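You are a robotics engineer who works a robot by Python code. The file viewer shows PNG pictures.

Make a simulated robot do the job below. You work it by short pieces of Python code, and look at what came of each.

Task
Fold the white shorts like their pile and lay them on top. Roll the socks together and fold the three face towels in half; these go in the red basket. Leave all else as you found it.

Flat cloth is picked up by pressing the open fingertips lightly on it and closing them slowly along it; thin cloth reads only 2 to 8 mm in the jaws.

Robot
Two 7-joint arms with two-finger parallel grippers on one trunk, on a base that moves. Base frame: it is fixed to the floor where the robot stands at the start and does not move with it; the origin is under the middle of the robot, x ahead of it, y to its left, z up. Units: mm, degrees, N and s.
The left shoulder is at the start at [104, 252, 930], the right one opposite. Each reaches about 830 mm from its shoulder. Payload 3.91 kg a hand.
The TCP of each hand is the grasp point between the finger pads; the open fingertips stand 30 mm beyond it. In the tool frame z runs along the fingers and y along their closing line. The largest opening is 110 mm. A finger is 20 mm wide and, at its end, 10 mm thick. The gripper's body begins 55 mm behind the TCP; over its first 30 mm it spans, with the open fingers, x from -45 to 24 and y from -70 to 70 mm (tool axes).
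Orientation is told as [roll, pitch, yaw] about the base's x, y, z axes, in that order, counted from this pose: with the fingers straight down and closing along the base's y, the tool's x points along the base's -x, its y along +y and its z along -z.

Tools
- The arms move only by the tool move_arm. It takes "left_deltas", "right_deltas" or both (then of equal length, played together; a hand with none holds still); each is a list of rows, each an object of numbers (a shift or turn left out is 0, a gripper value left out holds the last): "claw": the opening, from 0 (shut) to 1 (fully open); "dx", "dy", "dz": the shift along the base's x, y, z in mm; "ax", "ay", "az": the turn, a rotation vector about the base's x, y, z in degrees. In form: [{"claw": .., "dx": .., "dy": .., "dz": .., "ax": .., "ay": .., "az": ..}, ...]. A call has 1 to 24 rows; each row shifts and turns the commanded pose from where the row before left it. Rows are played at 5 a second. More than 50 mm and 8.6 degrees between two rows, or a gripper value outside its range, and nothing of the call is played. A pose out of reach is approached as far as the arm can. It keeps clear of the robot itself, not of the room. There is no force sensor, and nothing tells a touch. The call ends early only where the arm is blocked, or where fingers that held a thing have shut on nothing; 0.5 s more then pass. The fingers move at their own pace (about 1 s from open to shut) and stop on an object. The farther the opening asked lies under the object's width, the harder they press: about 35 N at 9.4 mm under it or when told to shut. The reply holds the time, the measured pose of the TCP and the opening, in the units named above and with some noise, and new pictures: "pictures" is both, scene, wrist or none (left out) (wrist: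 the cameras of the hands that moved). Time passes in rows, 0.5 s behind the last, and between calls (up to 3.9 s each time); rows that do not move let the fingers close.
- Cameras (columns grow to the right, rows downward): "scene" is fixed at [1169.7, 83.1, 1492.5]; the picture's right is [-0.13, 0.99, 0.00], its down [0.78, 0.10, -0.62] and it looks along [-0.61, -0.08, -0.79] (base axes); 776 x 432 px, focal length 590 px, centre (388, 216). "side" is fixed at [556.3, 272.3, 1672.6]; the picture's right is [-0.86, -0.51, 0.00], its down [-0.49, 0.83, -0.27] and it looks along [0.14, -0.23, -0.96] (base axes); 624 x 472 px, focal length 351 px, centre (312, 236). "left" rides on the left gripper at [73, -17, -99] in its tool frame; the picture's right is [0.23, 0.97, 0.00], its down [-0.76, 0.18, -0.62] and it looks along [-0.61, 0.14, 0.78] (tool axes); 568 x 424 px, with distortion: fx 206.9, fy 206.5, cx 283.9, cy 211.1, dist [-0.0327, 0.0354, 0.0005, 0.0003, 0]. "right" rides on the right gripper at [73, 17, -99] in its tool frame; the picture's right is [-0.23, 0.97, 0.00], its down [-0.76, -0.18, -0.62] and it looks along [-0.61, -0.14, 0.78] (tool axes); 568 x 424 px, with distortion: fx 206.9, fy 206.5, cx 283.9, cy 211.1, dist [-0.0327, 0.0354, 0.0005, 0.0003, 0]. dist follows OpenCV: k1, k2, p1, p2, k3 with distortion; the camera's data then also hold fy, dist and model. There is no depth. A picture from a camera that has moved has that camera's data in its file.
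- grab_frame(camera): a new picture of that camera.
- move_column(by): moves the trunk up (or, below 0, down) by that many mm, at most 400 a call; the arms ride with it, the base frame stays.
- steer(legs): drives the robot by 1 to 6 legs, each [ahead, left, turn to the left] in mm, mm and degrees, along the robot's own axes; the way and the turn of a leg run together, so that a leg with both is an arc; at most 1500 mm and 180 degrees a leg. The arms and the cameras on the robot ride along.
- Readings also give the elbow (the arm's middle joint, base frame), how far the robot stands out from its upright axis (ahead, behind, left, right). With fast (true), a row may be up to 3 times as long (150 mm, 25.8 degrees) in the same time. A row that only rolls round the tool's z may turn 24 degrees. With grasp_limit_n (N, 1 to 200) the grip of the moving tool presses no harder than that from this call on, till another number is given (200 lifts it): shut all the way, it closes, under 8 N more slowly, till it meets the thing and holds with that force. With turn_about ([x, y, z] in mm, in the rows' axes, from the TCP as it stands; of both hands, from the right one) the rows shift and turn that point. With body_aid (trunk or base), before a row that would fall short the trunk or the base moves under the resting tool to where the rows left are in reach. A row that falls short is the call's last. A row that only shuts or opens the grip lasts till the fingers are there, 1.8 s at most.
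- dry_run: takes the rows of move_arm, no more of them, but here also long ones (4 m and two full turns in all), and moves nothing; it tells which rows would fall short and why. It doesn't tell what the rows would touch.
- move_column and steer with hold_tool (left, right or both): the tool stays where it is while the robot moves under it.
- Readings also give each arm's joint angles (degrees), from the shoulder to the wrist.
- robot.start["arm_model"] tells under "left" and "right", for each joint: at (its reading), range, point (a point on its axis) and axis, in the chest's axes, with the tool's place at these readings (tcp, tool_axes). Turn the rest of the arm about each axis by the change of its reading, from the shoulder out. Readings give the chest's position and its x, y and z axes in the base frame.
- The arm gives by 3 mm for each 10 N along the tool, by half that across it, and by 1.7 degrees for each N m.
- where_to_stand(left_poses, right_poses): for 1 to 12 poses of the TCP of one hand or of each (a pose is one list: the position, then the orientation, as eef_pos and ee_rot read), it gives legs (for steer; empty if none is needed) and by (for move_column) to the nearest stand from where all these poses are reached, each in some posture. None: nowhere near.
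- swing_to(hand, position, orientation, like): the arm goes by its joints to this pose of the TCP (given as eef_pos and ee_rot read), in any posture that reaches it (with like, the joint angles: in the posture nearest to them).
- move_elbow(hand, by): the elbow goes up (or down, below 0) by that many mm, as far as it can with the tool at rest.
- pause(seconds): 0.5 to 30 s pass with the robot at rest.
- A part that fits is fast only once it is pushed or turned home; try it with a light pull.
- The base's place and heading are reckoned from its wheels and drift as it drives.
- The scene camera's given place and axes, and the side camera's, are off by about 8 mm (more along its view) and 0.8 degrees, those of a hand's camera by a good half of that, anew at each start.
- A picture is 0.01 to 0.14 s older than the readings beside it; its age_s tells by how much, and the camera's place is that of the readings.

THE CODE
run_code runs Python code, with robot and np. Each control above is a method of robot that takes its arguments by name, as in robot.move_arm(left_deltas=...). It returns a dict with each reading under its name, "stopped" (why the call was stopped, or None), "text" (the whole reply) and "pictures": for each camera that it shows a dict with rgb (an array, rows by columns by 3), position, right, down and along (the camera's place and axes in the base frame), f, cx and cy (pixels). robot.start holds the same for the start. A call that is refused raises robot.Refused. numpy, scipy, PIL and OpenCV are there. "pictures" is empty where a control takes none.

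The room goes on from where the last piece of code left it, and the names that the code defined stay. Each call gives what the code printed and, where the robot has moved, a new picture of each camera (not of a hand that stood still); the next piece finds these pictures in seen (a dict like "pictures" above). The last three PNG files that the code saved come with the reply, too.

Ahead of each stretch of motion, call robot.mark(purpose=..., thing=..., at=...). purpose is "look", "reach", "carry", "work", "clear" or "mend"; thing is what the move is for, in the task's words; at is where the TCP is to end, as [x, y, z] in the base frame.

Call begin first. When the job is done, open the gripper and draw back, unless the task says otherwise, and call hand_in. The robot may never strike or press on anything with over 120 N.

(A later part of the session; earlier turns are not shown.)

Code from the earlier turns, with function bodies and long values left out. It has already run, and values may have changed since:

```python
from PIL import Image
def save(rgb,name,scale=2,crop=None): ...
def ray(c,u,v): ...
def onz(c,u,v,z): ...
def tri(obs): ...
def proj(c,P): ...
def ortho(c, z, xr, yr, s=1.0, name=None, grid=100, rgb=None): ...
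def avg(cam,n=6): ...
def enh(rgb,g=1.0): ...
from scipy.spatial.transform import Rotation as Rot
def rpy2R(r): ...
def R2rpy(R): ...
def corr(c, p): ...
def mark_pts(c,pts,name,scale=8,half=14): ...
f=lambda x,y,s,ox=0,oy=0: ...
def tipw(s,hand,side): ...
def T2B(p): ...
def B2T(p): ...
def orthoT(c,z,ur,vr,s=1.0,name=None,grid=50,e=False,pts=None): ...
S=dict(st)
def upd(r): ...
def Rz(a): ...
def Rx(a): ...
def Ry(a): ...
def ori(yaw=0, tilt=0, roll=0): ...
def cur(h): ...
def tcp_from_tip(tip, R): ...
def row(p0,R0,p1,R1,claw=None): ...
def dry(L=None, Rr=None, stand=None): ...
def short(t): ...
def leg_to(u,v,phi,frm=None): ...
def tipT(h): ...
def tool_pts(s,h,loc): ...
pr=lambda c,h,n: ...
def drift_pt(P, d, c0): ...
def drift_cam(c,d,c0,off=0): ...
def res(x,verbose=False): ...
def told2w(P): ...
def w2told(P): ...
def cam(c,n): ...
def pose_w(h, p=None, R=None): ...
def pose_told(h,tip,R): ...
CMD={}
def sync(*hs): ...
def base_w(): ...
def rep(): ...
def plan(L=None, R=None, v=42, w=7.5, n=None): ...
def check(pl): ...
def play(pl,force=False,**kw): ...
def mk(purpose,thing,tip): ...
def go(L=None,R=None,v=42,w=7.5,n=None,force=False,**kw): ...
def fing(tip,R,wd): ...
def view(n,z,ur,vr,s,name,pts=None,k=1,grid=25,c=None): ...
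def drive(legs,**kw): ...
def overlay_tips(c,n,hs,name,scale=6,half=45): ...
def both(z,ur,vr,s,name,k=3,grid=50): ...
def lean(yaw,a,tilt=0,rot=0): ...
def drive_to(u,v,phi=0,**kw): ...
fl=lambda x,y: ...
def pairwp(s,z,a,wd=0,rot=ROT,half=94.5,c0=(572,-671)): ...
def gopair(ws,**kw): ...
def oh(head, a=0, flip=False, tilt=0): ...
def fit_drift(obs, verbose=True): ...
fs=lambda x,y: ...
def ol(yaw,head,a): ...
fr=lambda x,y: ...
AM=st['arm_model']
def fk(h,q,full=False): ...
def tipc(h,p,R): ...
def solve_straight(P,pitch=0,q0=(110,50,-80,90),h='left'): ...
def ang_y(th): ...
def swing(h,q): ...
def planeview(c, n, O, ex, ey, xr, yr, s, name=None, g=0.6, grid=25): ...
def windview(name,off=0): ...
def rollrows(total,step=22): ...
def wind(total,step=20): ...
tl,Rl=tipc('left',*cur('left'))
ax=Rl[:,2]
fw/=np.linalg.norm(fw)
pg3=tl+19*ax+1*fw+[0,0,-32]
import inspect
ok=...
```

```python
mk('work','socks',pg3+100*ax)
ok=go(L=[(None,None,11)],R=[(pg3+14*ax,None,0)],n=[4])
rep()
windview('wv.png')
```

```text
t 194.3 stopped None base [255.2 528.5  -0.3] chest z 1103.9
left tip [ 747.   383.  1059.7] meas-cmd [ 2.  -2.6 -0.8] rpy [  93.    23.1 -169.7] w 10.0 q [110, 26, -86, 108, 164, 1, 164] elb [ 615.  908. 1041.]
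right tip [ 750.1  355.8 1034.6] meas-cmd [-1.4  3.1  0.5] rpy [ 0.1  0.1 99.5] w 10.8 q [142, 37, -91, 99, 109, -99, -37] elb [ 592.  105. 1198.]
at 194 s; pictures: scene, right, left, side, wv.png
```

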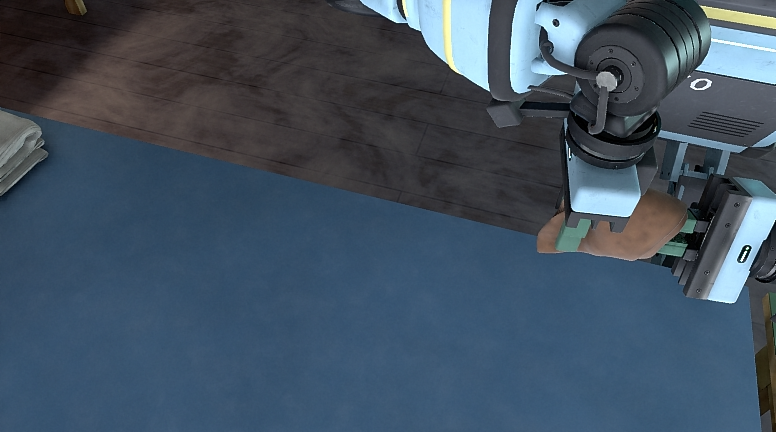

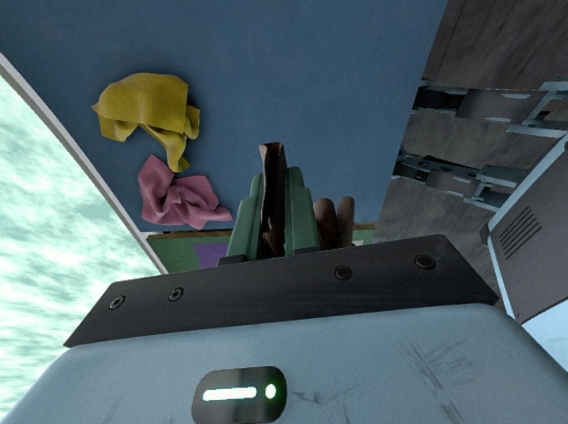

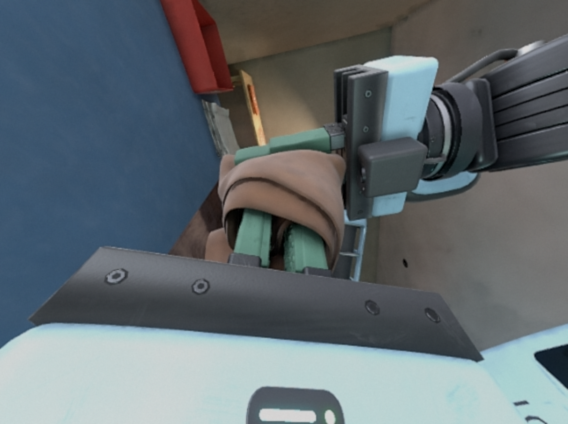

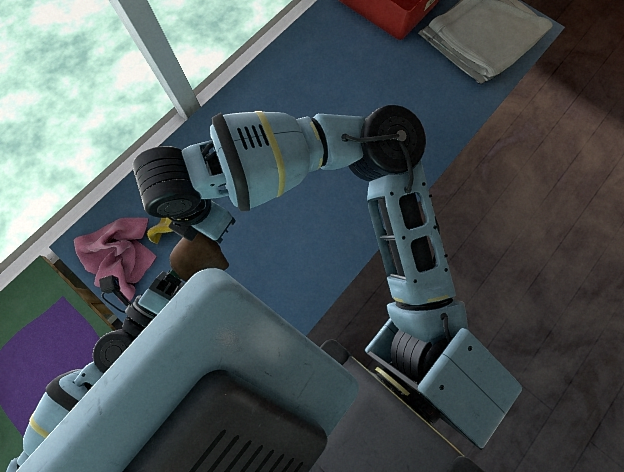

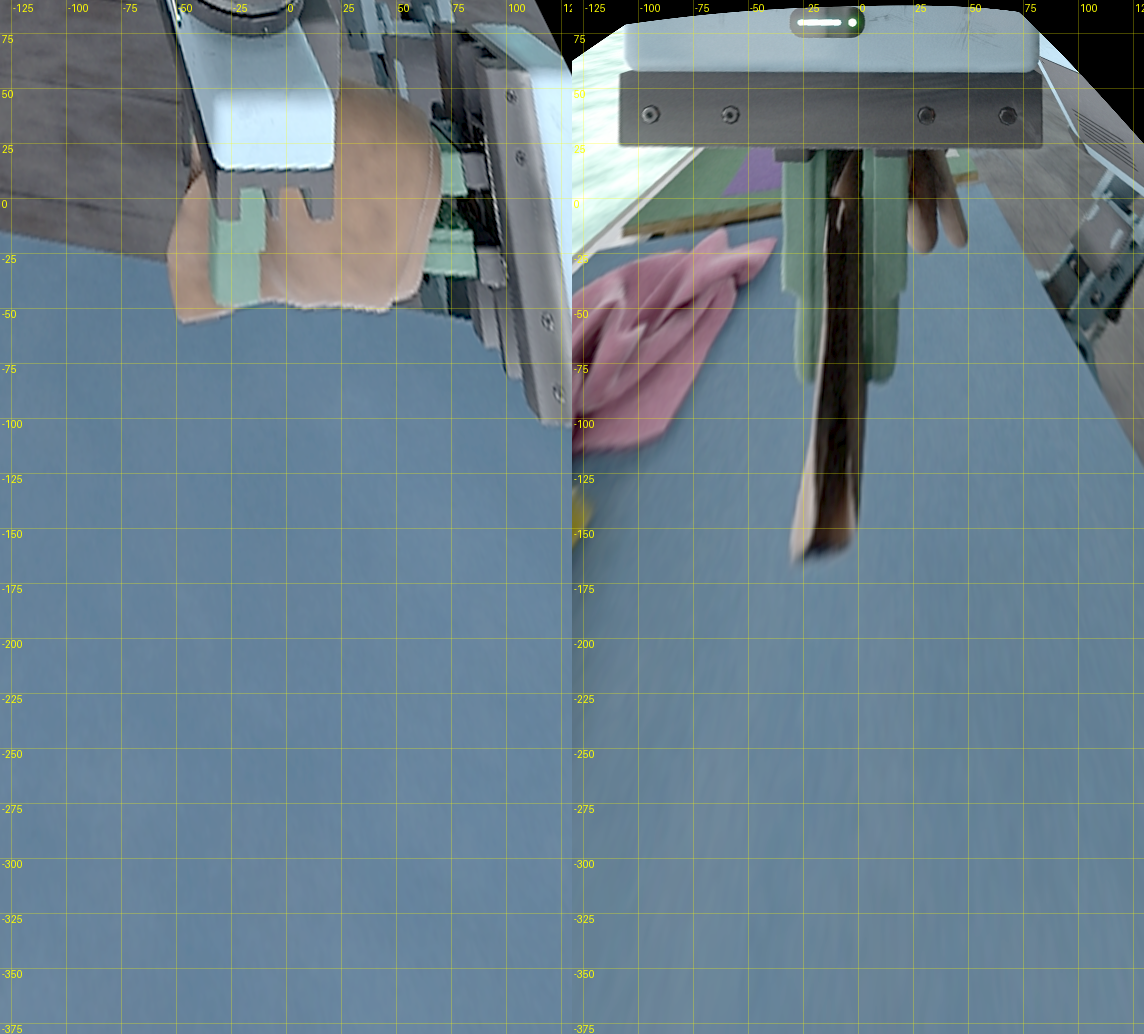

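```python
rows=rollrows(25,9)
r=upd(robot.move_arm(left_deltas=rows)); p,R=CMD['left'];CMD['left']=(p,Rot.from_rotvec(R[:,2]*np.radians(25)).as_matrix()@R)
rep()
windview('wv.png')
```

```text
t 195.3 stopped None base [255.2 528.5  -0.3] chest z 1103.9
left tip [ 745.   385.1 1056.4] meas-cmd [-0.1 -0.5 -0.6] rpy [  94.5   48.1 -167.8] w 10.2 q [110, 27, -85, 108, 151, 0, 152] elb [ 614.  910. 1039.]
right tip [ 751.9  352.7 1034.2] meas-cmd [ 0.4 -0.1  0.1] rpy [ 0.   0.2 99.1] w 10.4 q [142, 38, -91, 99, 109, -100, -37] elb [ 591.  104. 1198.]
at 196 s; pictures: scene, right, left, side, wv.png
```

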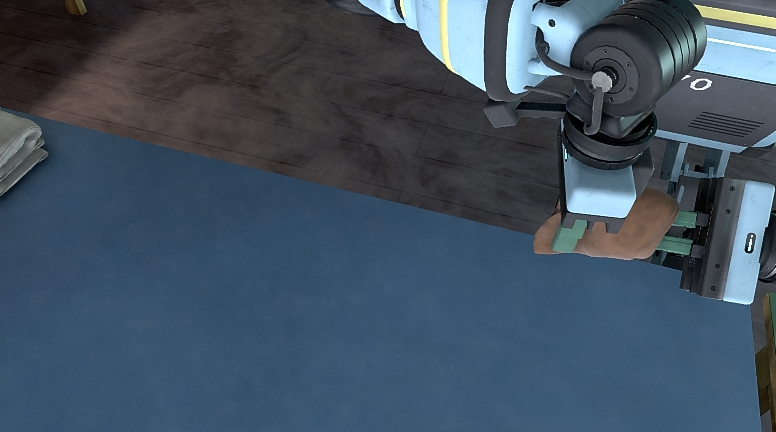

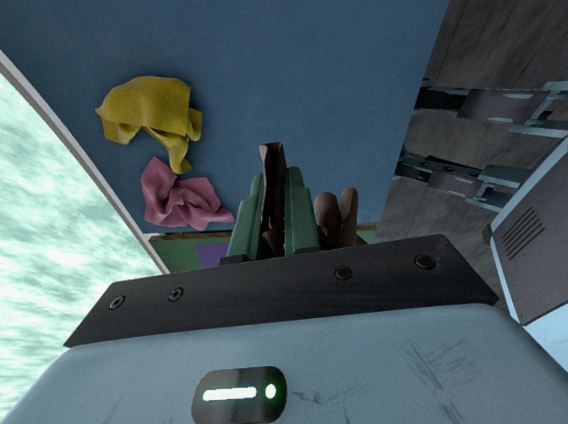

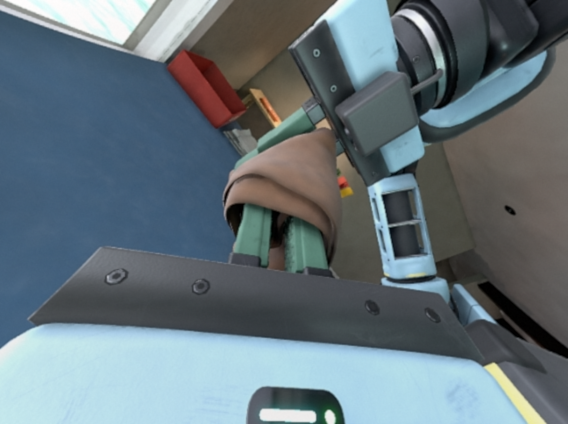

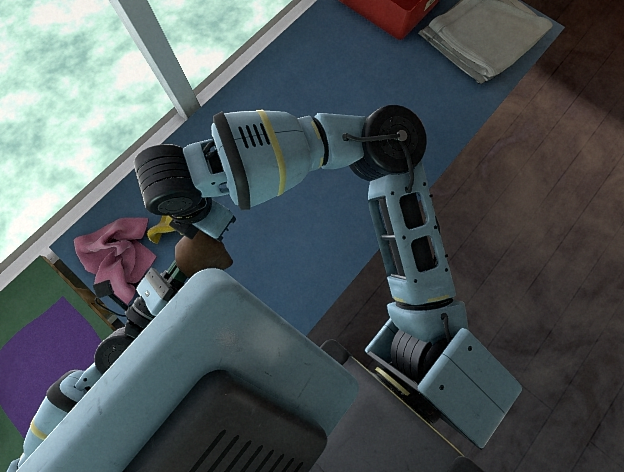

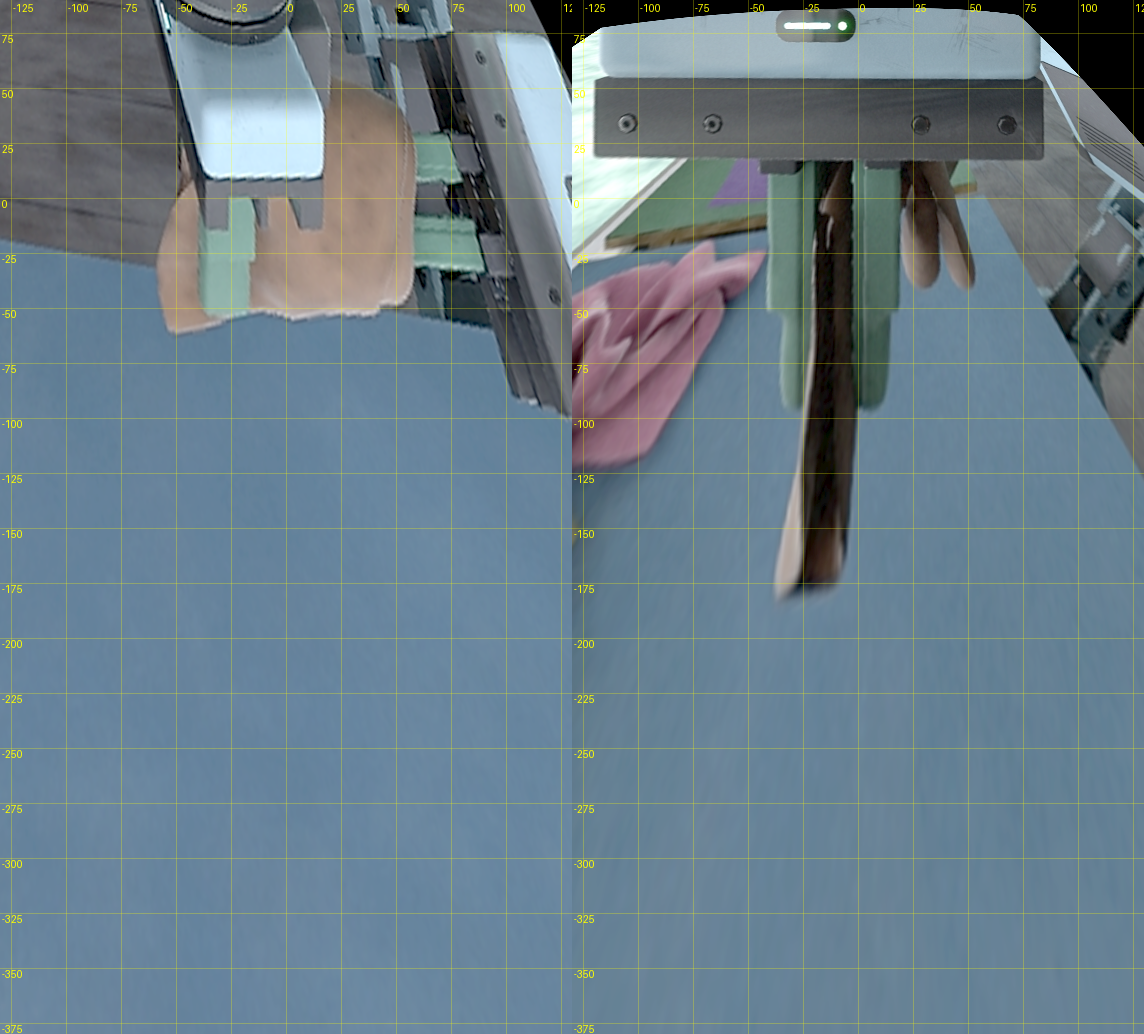

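```python
def pulltw(d,tw,n):
    pl=plan(R=[(pg3+d*ax,None,0)],n=[n]); rr=pl['right'][0]; n=len(rr)
    a=CMD['left'][1][:,2]*tw/n
    rows=[dict(ax=float(a[0]),ay=float(a[1]),az=float(a[2])) for i in range(n)]
    r=upd(robot.move_arm(left_deltas=rows,right_deltas=rr))
    p,R=CMD['left'];CMD['left']=(p,Rot.from_rotvec(R[:,2]*np.radians(tw)).as_matrix()@R)
    CMD['right']=pl['right'][1][-1][:2]
    if r['stopped']:print('STOPPED',r['stopped']);sync('left','right')
pulltw(42,15,5)
rep()
windview('wv.png')
```

```text
t 197.0 stopped None base [255.2 528.5  -0.3] chest z 1103.6
left tip [ 744.8  385.3 1054.8] meas-cmd [-0.2 -0.2 -0.7] rpy [  96.5   63.  -165.8] w 10.4 q [109, 27, -85, 108, 144, -1, 144] elb [ 614.  911. 1037.]
right tip [ 755.7  324.6 1035.3] meas-cmd [-0.1 -0.5 -0.3] rpy [-0.1  0.2 99. ] w 10.4 q [143, 41, -92, 99, 109, -100, -40] elb [ 580.   87. 1196.]
at 197 s; pictures: scene, right, left, side, wv.png
```

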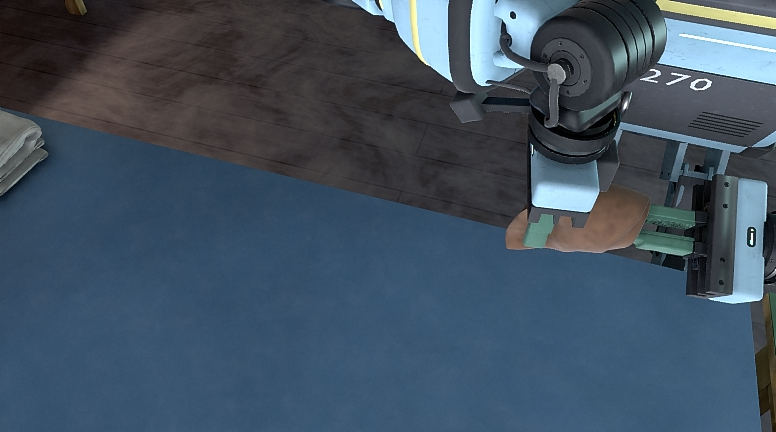

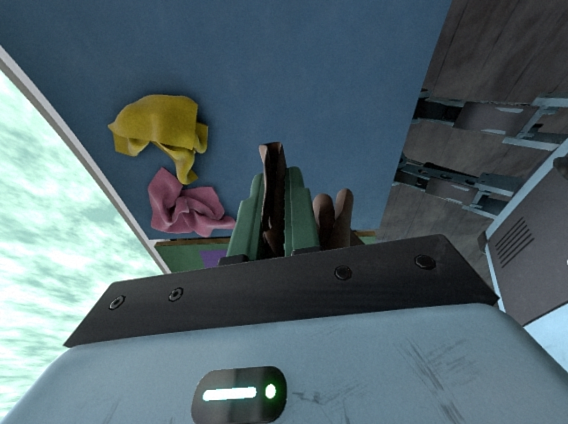

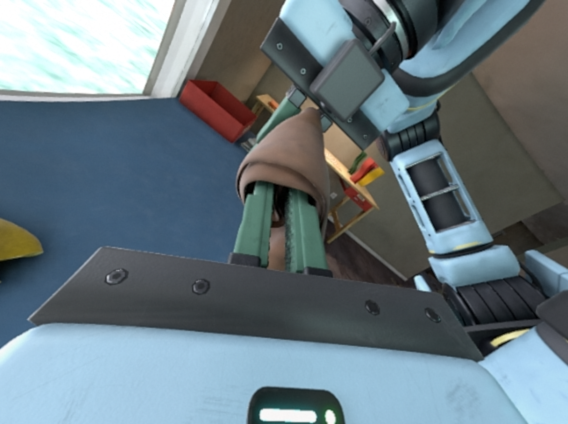

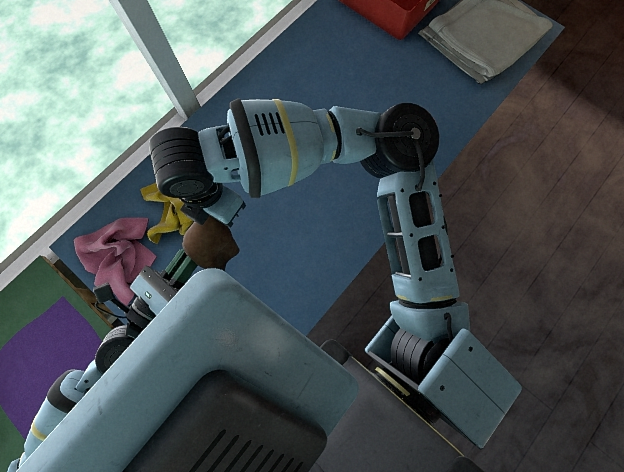

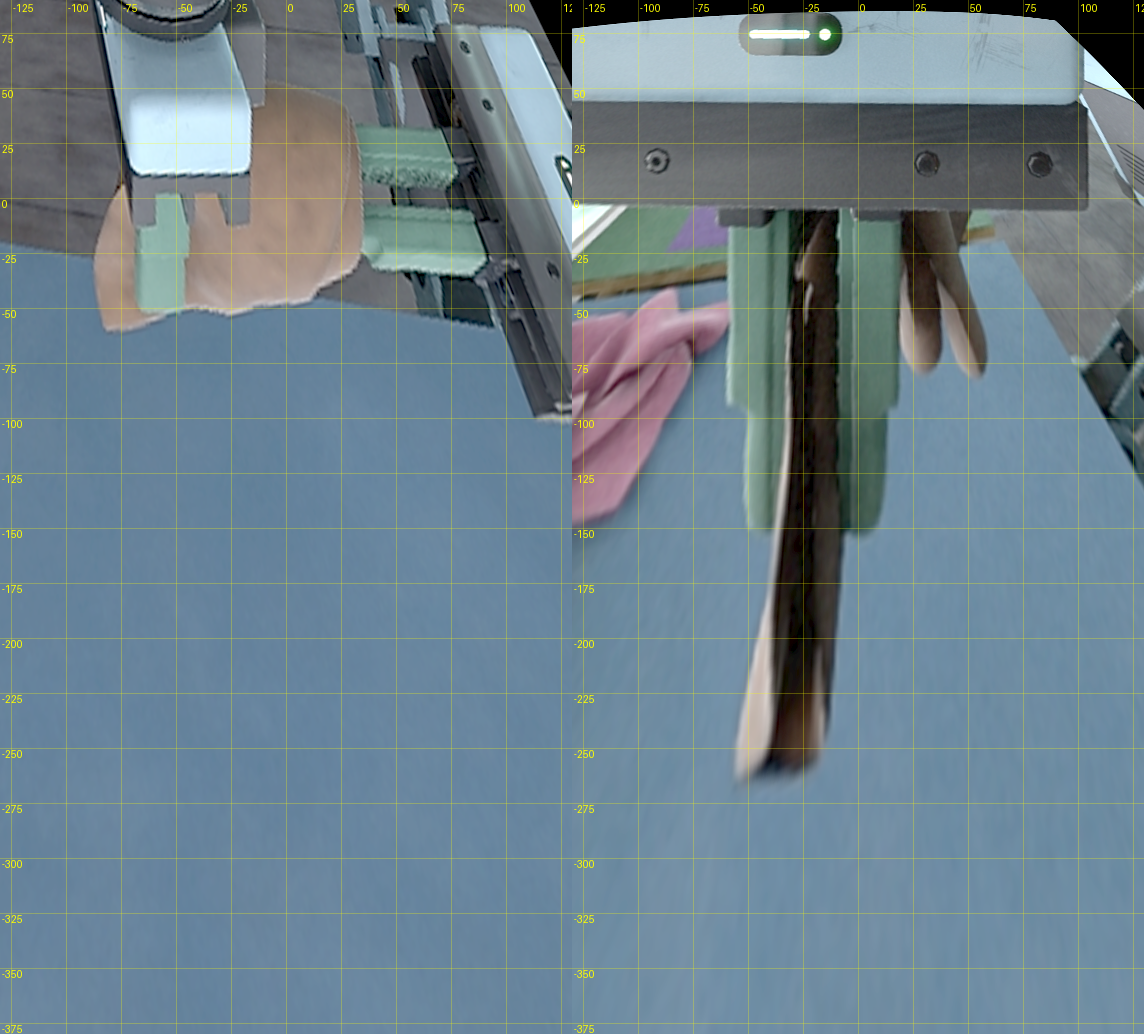

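```python
ok=go(R=[(pg3+105*ax,None,0)],n=[7])
rep()
windview('wv.png')
c=avg('left',4); Image.fromarray(c['rgb']).crop((160,60,420,280)).resize((1040,880),Image.LANCZOS).save('l.png')
```

```text
t 199.0 stopped None base [255.2 528.5  -0.3] chest z 1103.8
left tip [ 744.7  385.5 1054.9] meas-cmd [-0.3 -0.  -0.7] rpy [  96.6   63.  -165.8] w 10.4 q [109, 27, -85, 108, 144, -1, 144] elb [ 613.  910. 1037.]
right tip [ 765.1  262.3 1039.8] meas-cmd [-0.2 -0.6  1. ] rpy [-0.1  0.2 99.1] w 10.4 q [143, 48, -93, 96, 107, -102, -49] elb [ 557.   56. 1189.]
at 200 s; pictures: scene, right, side, wv.png, l.png
```

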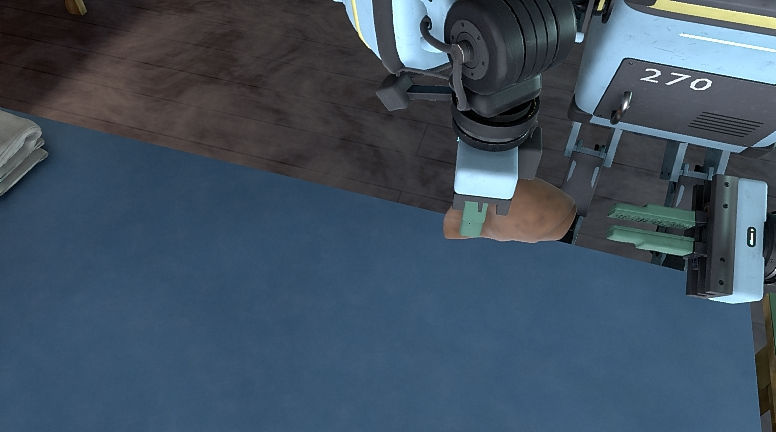

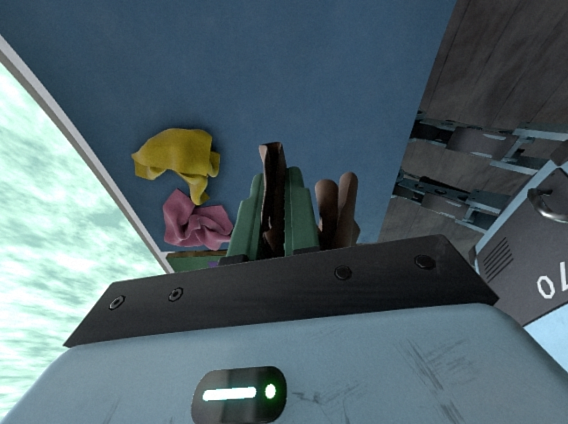

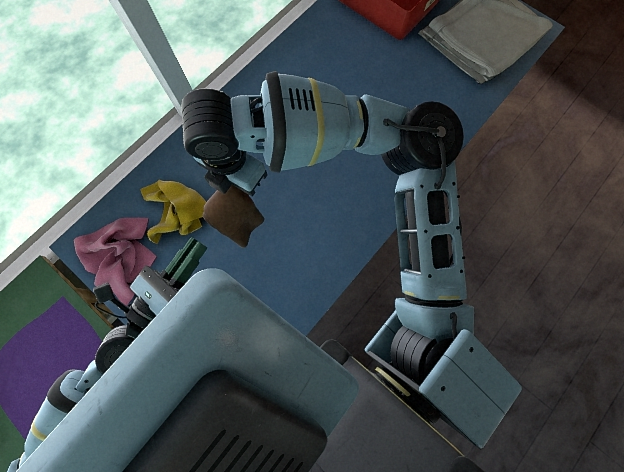

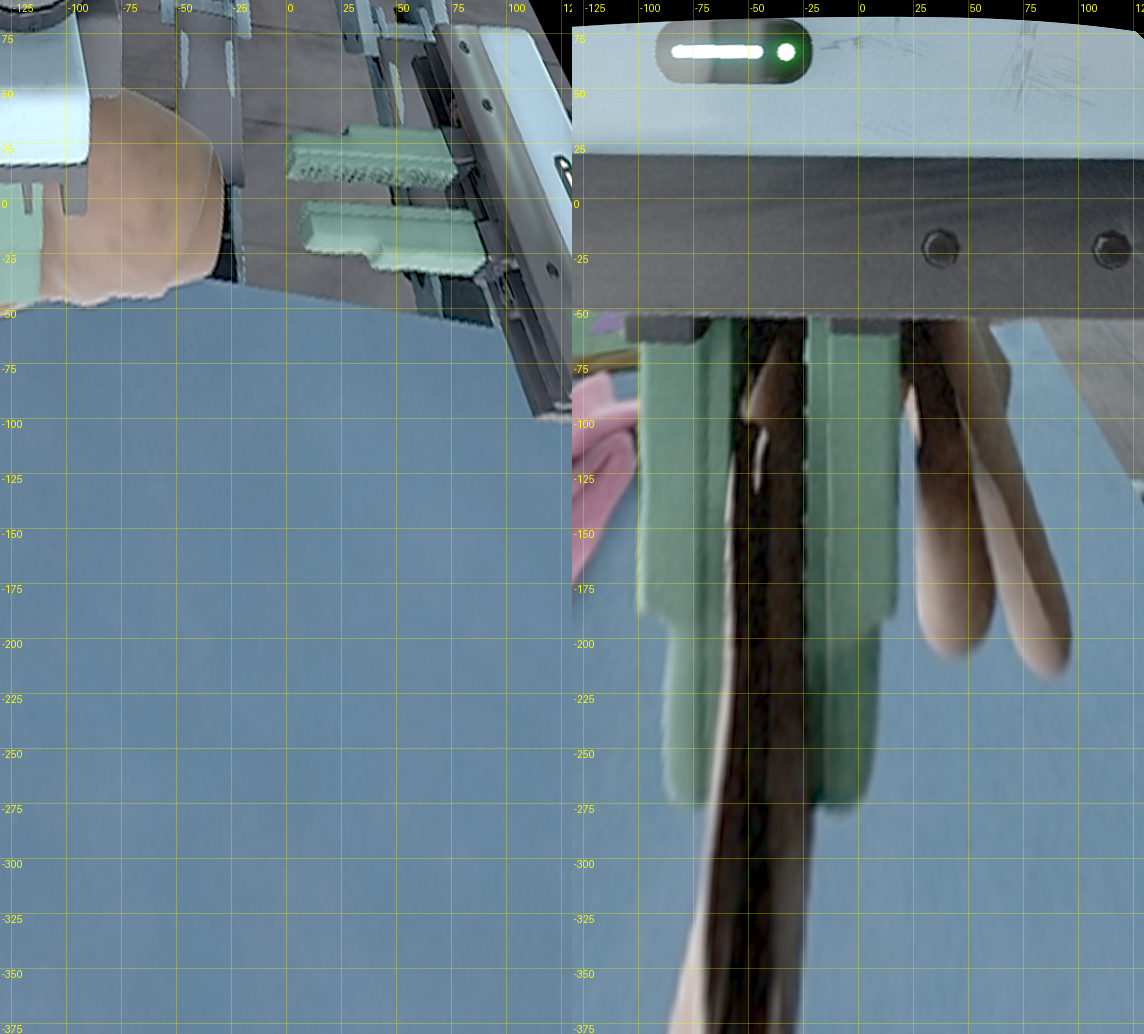

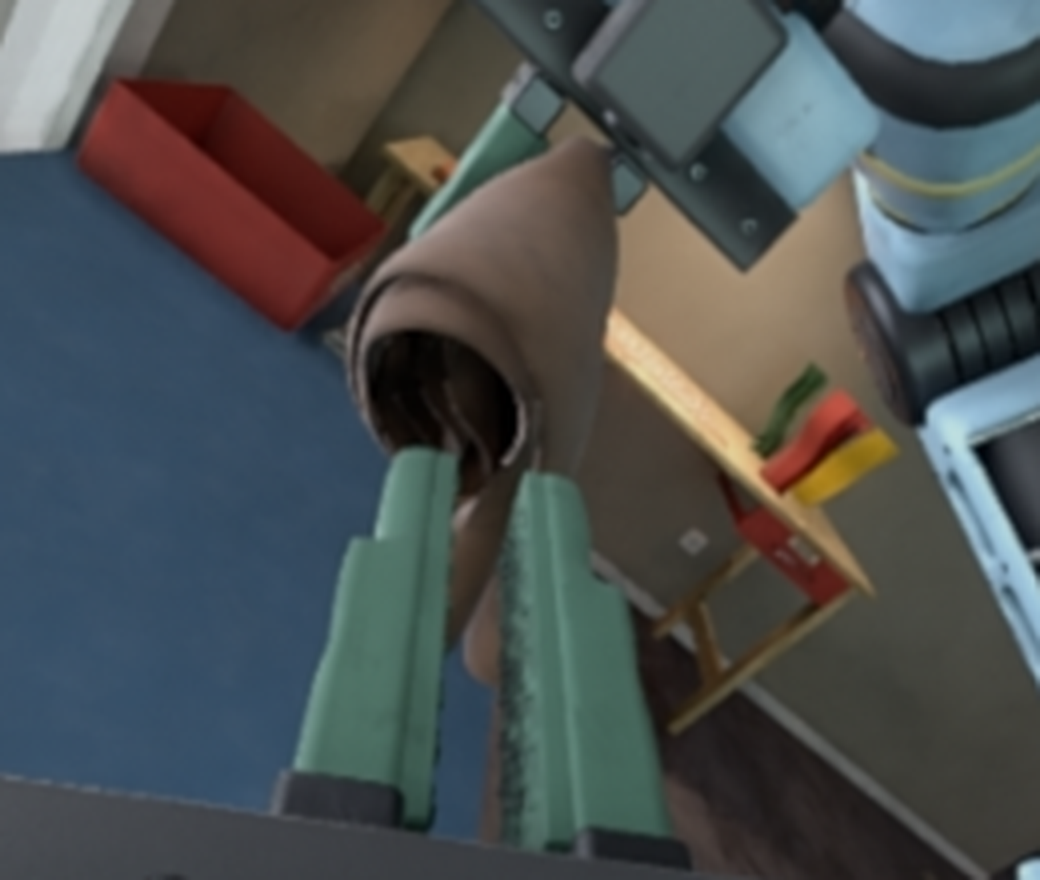

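```python
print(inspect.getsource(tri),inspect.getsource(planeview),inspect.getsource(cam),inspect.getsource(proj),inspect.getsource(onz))
cs=avg('side',4);cr=avg('right',4);cl=avg('left',4);cc=avg('scene',4)
Image.fromarray(cs['rgb']).crop((180,160,300,260)).resize((960,800),Image.LANCZOS).save('s.png')
Image.fromarray(enh(cr['rgb'])).crop((220,120,400,270)).resize((1080,900),Image.LANCZOS).save('r.png')
Image.fromarray(enh(cl['rgb'])).resize((1136,848),Image.LANCZOS).save('l.png')
```

```text
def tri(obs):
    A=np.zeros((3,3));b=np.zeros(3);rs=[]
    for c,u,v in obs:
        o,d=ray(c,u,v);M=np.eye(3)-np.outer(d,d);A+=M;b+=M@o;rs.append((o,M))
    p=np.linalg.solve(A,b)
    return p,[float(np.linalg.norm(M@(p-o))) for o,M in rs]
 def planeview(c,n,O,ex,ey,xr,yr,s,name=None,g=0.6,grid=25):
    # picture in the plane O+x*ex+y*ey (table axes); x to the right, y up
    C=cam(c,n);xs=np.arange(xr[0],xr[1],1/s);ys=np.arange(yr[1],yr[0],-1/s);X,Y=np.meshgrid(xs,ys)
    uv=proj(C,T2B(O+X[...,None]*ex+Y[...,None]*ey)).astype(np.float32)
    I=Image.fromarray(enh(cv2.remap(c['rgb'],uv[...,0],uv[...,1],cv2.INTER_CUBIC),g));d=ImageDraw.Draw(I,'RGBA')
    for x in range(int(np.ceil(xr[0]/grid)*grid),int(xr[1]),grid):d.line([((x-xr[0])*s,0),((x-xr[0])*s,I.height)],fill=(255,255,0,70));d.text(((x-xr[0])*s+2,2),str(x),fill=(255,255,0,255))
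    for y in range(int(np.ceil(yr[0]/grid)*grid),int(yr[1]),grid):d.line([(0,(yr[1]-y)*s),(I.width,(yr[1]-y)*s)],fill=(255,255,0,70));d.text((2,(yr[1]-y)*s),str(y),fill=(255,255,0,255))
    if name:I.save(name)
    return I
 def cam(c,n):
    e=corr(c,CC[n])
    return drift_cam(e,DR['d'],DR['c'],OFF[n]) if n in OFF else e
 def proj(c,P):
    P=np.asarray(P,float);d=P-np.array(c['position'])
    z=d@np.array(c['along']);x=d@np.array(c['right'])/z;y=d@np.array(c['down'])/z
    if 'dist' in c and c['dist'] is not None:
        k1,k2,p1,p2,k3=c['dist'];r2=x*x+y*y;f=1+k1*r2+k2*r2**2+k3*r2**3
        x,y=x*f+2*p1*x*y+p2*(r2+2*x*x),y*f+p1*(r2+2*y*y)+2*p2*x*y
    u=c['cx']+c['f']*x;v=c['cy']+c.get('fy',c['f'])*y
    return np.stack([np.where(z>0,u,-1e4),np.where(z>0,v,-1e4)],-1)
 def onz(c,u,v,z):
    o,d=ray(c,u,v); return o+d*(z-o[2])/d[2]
at 200 s; pictures: s.png, r.png, l.png
```

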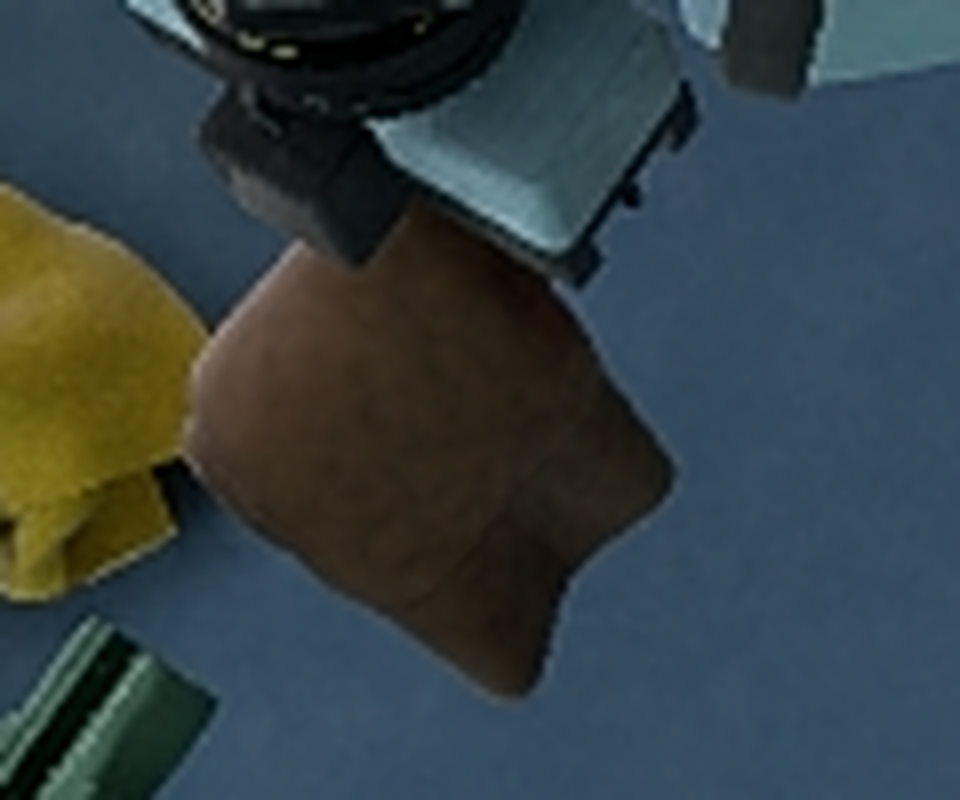

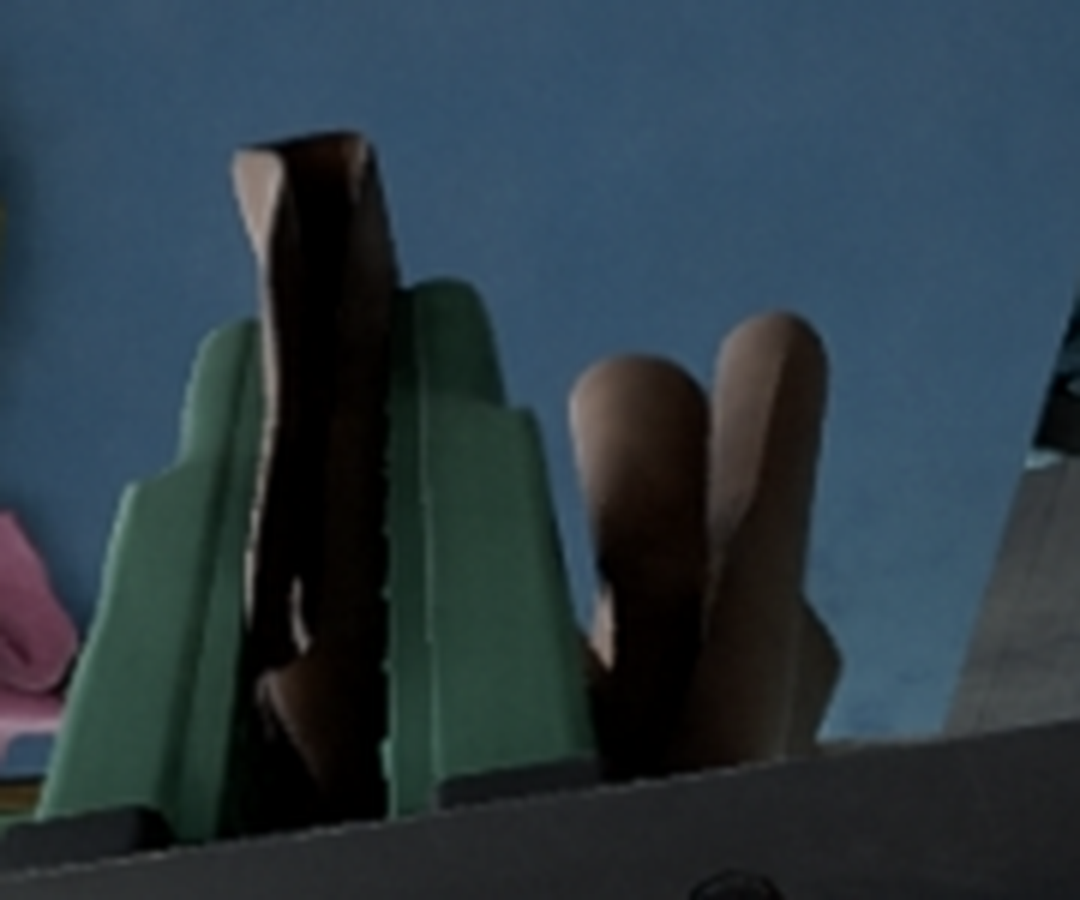

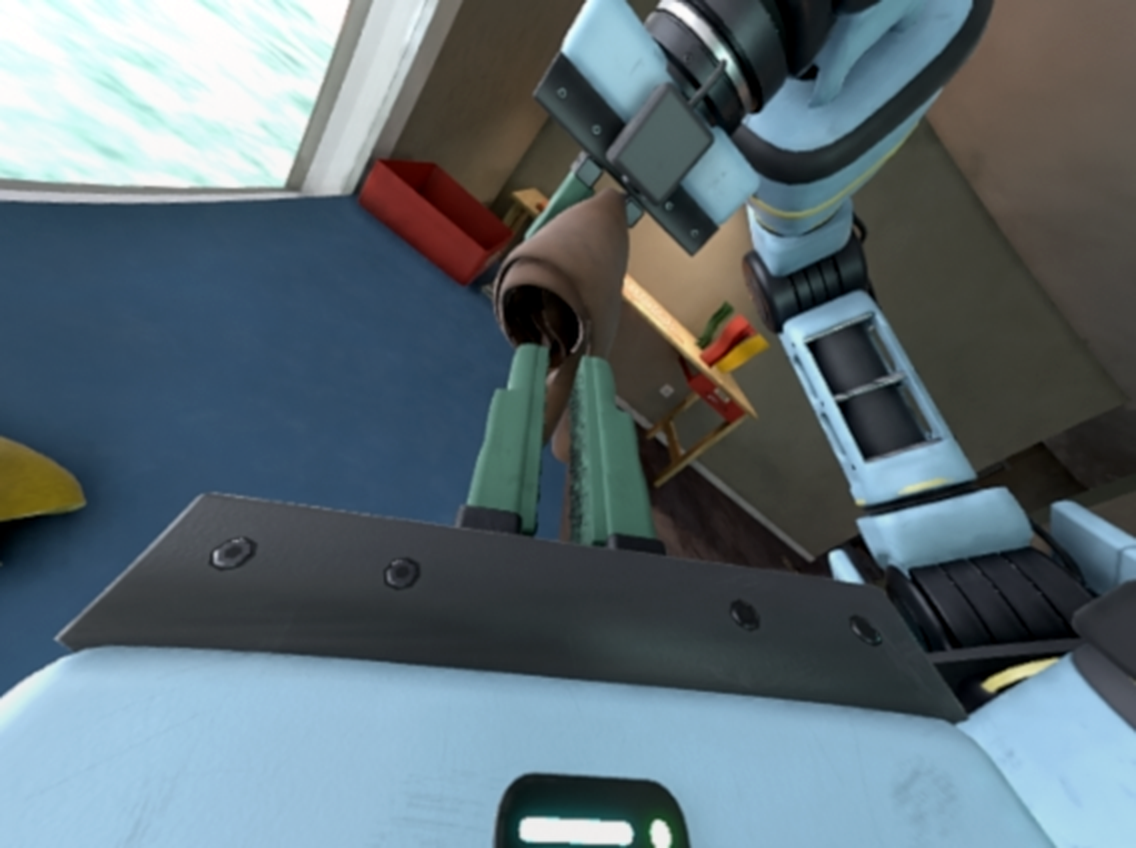

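```python
tr,Rr_=tipc('right',*cur('right'));print(tr)
Cs,Cr,Cl=cam(cs,'side'),cam(cr,'right'),cam(cl,'left')
for obs in ([(Cs,264,219),(Cr,350,175)],[(Cs,245,246),(Cr,359,231)],[(Cl,280,226),(Cr,350,175)],[(Cl,280,226),(Cr,327,181)],[(Cl,274,218),(Cr,327,181)],[(Cl,280,226),(Cs,264,219)]):
    p,e=tri(obs);p=B2T(p);d=p-tr;print(p.round(),'fw,ax,z',np.round([d@fw,d@ax,d[2]]),np.round(e,1))
I1=planeview(cl,'left',tr-85*ax,fw,np.array([0,0,1.]),(-130,90),(-110,110),4.5)
I1.save('l.png')
```

```text
[ 765.09195121  262.33406079 1039.83308658]
[ 704.  277. 1008.] fw,ax,z [-58. -26. -32.] [1.5 1.5]
[ 691.  340. 1014.] fw,ax,z [-62. -89. -25.] [0.8 0.8]
[694. 294. 982.] fw,ax,z [-66. -45. -58.] [3.6 3.6]
[707. 301. 985.] fw,ax,z [-52. -50. -55.] [13.7 13.7]
[713. 297. 988.] fw,ax,z [-46. -45. -52.] [8. 8.]
[698. 280. 983.] fw,ax,z [-63. -31. -57.] [13.7 13.7]
at 200 s; pictures: l.png
```

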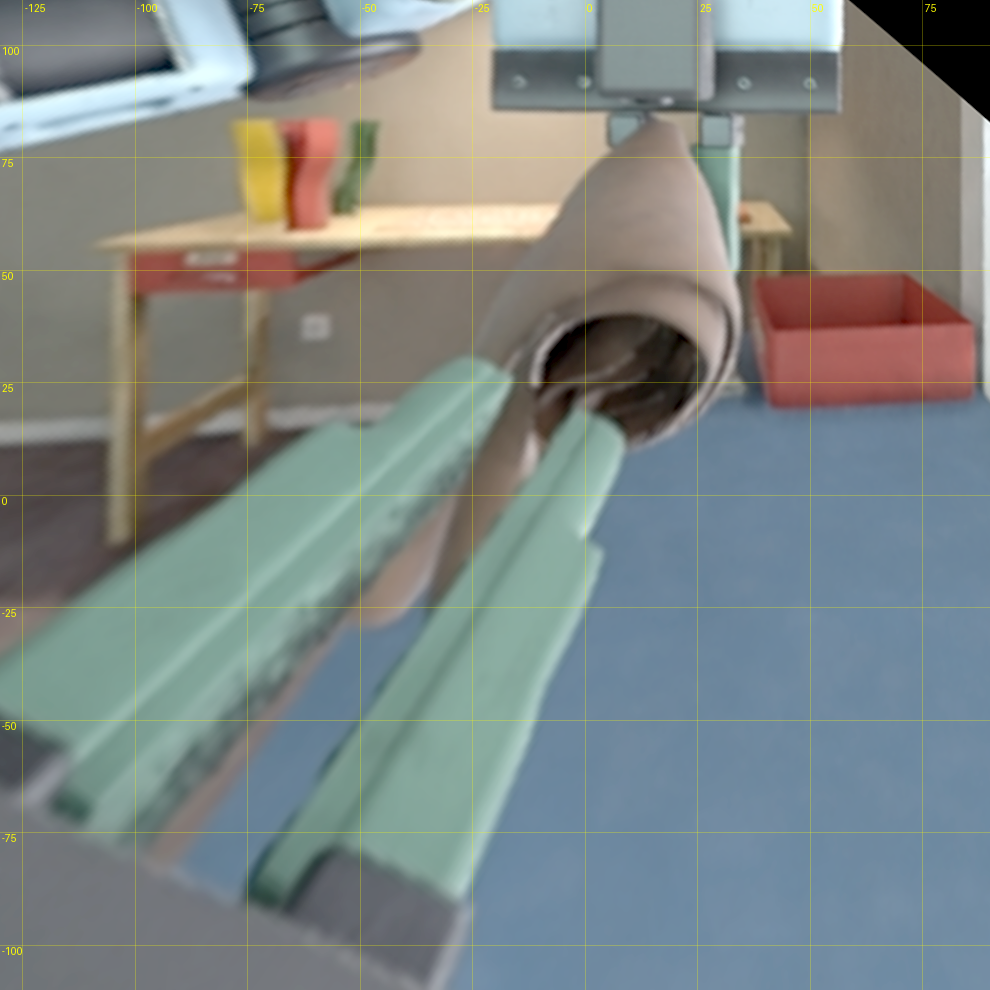

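```python
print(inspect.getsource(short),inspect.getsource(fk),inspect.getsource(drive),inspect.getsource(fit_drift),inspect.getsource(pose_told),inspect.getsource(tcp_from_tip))
Rk=oh(90,43)
print(Rk.round(2), 'tool z',Rk[:,2].round(2),'cam side',Rk[:,0].round(2))
for st in [(300,-300,0),(330,-330,0),(330,-400,0),(300,-400,0),(330,-480,0),(330,-300,-15),(300,-250,-20)]:
    W=[((985,-612,930),Rk),((985,-612,800),Rk),((985,-672,732),Rk),((1020,-690,760),Rk),((1020,-700,900),oh(90,20))]
    print(st,dry(None,[(np.array(p,float),R) for p,R in W],stand=st)[:420]);print()
```

```text
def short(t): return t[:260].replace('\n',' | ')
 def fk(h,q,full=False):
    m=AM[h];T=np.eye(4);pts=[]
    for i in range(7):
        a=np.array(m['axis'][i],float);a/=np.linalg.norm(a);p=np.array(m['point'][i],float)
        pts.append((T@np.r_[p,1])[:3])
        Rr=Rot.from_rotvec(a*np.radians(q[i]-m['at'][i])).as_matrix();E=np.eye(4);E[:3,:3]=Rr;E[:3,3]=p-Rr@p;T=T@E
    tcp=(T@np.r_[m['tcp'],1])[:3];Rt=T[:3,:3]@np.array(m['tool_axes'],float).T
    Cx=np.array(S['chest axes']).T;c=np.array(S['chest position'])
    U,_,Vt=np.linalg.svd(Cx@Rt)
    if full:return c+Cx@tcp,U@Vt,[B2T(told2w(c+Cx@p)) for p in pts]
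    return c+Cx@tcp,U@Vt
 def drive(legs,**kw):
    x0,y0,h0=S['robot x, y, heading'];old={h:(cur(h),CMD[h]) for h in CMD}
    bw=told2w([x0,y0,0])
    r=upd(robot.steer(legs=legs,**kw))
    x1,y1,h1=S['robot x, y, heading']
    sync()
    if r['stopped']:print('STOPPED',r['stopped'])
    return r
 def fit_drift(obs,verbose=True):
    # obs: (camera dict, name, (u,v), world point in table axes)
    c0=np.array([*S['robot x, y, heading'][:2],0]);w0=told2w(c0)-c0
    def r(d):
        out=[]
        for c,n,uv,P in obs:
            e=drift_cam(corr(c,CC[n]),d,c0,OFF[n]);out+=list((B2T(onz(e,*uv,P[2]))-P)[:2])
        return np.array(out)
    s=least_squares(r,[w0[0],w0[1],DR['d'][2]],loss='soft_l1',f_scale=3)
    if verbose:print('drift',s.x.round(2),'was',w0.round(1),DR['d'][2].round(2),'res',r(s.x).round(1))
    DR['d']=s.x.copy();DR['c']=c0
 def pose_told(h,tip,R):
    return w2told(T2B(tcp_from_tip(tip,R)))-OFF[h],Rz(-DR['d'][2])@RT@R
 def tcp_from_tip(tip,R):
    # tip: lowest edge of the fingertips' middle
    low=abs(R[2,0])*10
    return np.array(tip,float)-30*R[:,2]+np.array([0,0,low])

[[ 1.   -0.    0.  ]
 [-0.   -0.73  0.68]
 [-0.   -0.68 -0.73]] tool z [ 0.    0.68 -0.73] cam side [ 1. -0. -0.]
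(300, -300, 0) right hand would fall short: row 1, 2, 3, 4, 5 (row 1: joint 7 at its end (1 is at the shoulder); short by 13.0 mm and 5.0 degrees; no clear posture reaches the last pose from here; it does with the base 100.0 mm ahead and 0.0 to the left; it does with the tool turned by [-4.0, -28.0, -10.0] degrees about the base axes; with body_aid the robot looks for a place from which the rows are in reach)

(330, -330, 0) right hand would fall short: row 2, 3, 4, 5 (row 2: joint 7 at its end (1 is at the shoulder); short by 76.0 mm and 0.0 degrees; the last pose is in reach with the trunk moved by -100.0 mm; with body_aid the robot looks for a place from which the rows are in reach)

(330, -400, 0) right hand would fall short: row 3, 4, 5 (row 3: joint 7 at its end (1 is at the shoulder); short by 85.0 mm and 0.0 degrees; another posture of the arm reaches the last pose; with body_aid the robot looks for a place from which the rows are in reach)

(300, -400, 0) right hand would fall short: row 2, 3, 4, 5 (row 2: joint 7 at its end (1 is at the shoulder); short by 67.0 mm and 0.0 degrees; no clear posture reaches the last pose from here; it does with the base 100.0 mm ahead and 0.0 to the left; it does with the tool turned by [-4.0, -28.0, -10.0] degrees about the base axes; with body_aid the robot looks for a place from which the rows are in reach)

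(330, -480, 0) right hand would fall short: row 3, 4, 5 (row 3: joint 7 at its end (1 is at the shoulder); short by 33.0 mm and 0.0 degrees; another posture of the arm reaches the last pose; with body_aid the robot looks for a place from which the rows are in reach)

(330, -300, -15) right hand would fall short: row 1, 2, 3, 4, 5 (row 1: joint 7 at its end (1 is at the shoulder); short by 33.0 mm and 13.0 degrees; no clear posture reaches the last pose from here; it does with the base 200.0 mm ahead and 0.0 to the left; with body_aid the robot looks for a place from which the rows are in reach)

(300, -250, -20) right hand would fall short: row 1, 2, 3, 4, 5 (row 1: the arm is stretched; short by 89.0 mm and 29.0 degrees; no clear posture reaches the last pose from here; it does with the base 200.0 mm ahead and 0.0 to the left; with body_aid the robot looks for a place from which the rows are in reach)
at 200 s; pictures: scene, side
```

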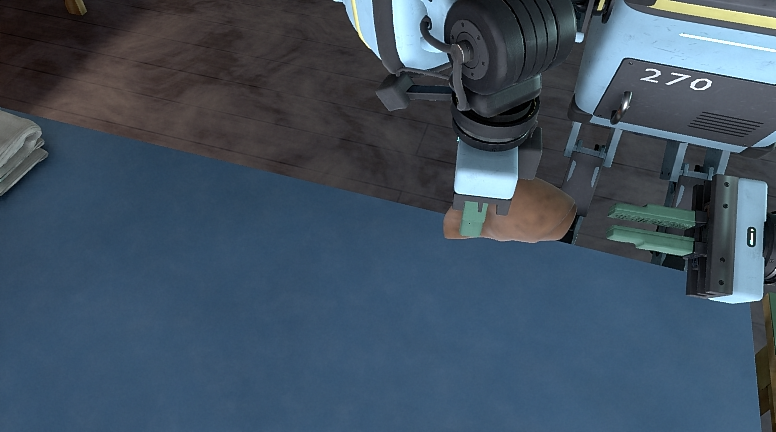

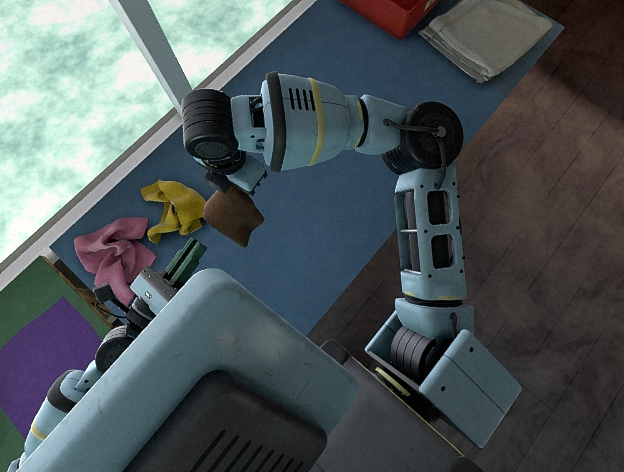

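```python
print(AM['right']['range']);print(AM['left']['range']);print(S['chest position'],S['chest axes'],robot.start.get('chest position'),robot.start.get('chest axes'))
print({k:S[k] for k in S if 'stands' in k or 'out' in k})
def tr_(W,dz): return [(np.array(p,float)+[0,0,dz],R) for p,R in W]
import re
def sh(t):
    if 'every row' in t: return 'OK'
    m=re.search(r'(left|right) hand would fall short: (row [\d, ]+)\((row \d+: [^;]*; [^;]*);',t)
    return ' '.join(m.groups()) if m else t[:150]
for a_ in (43,35):
  Rk=oh(90,a_)
  W=[((985,-612,900),Rk),((985,-612,800),Rk),((985,-672,732),Rk),((1020,-690,760),Rk),((1000,-700,900),oh(90,20))]
  for dz in (0,100,170):
    for st in [(330,-400,0),(330,-500,0),(330,-600,0),(280,-600,0),(330,-685,0),(330,-600,10)]:
        print(a_,dz,st,sh(dry(None,tr_(W,dz),stand=st)))
```

```text
[[-66.0, 170.0], [-23.0, 147.0], [-147.0, 147.0], [2.0, 144.0], [-164.0, 164.0], [-115.0, 115.0], [-172.0, 172.0]]
[[-66.0, 170.0], [-23.0, 147.0], [-147.0, 147.0], [2.0, 144.0], [-164.0, 164.0], [-115.0, 115.0], [-172.0, 172.0]]
[391.1, 463.8, 1103.8] [[0.8535, -0.1349, -0.5034], [0.1561, 0.9877, 0.0001], [0.4972, -0.0787, 0.864]] [88.7, 0.2, 942.5] [[0.771, 0.0, -0.6369], [0.0, 1.0, 0.0], [0.6369, 0.0, 0.771]]
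{'stands out': [570.0, 300.0, 430.0, 550.0], "left joints allow a turn about the tool's z of": [360.0, -40.0], "right joints allow a turn about the tool's z of": [230.0, -120.0]}
43 0 (330, -400, 0) right row 3, 4, 5  row 3: joint 7 at its end (1 is at the shoulder); short by 85.0 mm and 0.0 degrees
43 0 (330, -500, 0) right row 3, 4  row 3: joint 7 at its end (1 is at the shoulder); short by 22.0 mm and 0.0 degrees
43 0 (330, -600, 0) right row 4  row 4: joint 7 at its end (1 is at the shoulder); short by 22.0 mm and 0.0 degrees
43 0 (280, -600, 0) right row 2, 3, 4, 5  row 2: joint 7 at its end (1 is at the shoulder); short by 61.0 mm and 0.0 degrees
43 0 (330, -685, 0) right row 4  row 4: joint 7 at its end (1 is at the shoulder); short by 21.0 mm and 0.0 degrees
43 0 (330, -600, 10) OK
43 100 (330, -400, 0) right row 3, 4, 5  row 3: joint 7 at its end (1 is at the shoulder); short by 17.0 mm and 0.0 degrees
43 100 (330, -500, 0) OK
43 100 (330, -600, 0) OK
43 100 (280, -600, 0) right row 4, 5  row 4: joint 7 at its end (1 is at the shoulder); short by 50.0 mm and 0.0 degrees
43 100 (330, -685, 0) OK
43 100 (330, -600, 10) OK
43 170 (330, -400, 0) right row 4, 5  row 4: joint 7 at its end (1 is at the shoulder); short by 33.0 mm and 0.0 degrees
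43 170 (330, -500, 0) OK
43 170 (330, -600, 0) OK
43 170 (280, -600, 0) right row 1, 2, 4, 5  row 1: the arm is stretched; short by 13.0 mm and 4.0 degrees
43 170 (330, -685, 0) right row 5  row 5: the arm is stretched; short by 8.0 mm and 1.0 degrees
43 170 (330, -600, 10) OK
35 0 (330, -400, 0) right row 3, 4, 5  row 3: joint 7 at its end (1 is at the shoulder); short by 52.0 mm and 0.0 degrees
35 0 (330, -500, 0) right row 4  row 4: joint 7 at its end (1 is at the shoulder); short by 31.0 mm and 0.0 degrees
35 0 (330, -600, 0) OK
35 0 (280, -600, 0) right row 2, 3, 4, 5  row 2: the arm is stretched; short by 80.0 mm and 0.0 degrees
35 0 (330, -685, 0) right row 2, 3, 4  row 2: the arm would meet the other arm; short by 97.0 mm and 0.0 degrees
35 0 (330, -600, 10) OK
35 100 (330, -400, 0) right row 4, 5  row 4: joint 7 at its end (1 is at the shoulder); short by 41.0 mm and 0.0 degrees
35 100 (330, -500, 0) OK
35 100 (330, -600, 0) OK
35 100 (280, -600, 0) right row 1, 4, 5  row 1: the arm is stretched; short by 7.0 mm and 2.0 degrees
35 100 (330, -685, 0) OK
35 100 (330, -600, 10) OK
35 170 (330, -400, 0) right row 4, 5  row 4: joint 7 at its end (1 is at the shoulder); short by 20.0 mm and 0.0 degrees
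35 170 (330, -500, 0) OK
35 170 (330, -600, 0) OK
35 170 (280, -600, 0) right row 1, 2, 4, 5  row 1: the arm is stretched; short by 22.0 mm and 6.0 degrees
35 170 (330, -685, 0) right row 5  row 5: the arm is stretched; short by 11.0 mm and 1.0 degrees
35 170 (330, -600, 10) OK
at 200 s; pictures: scene, side
```

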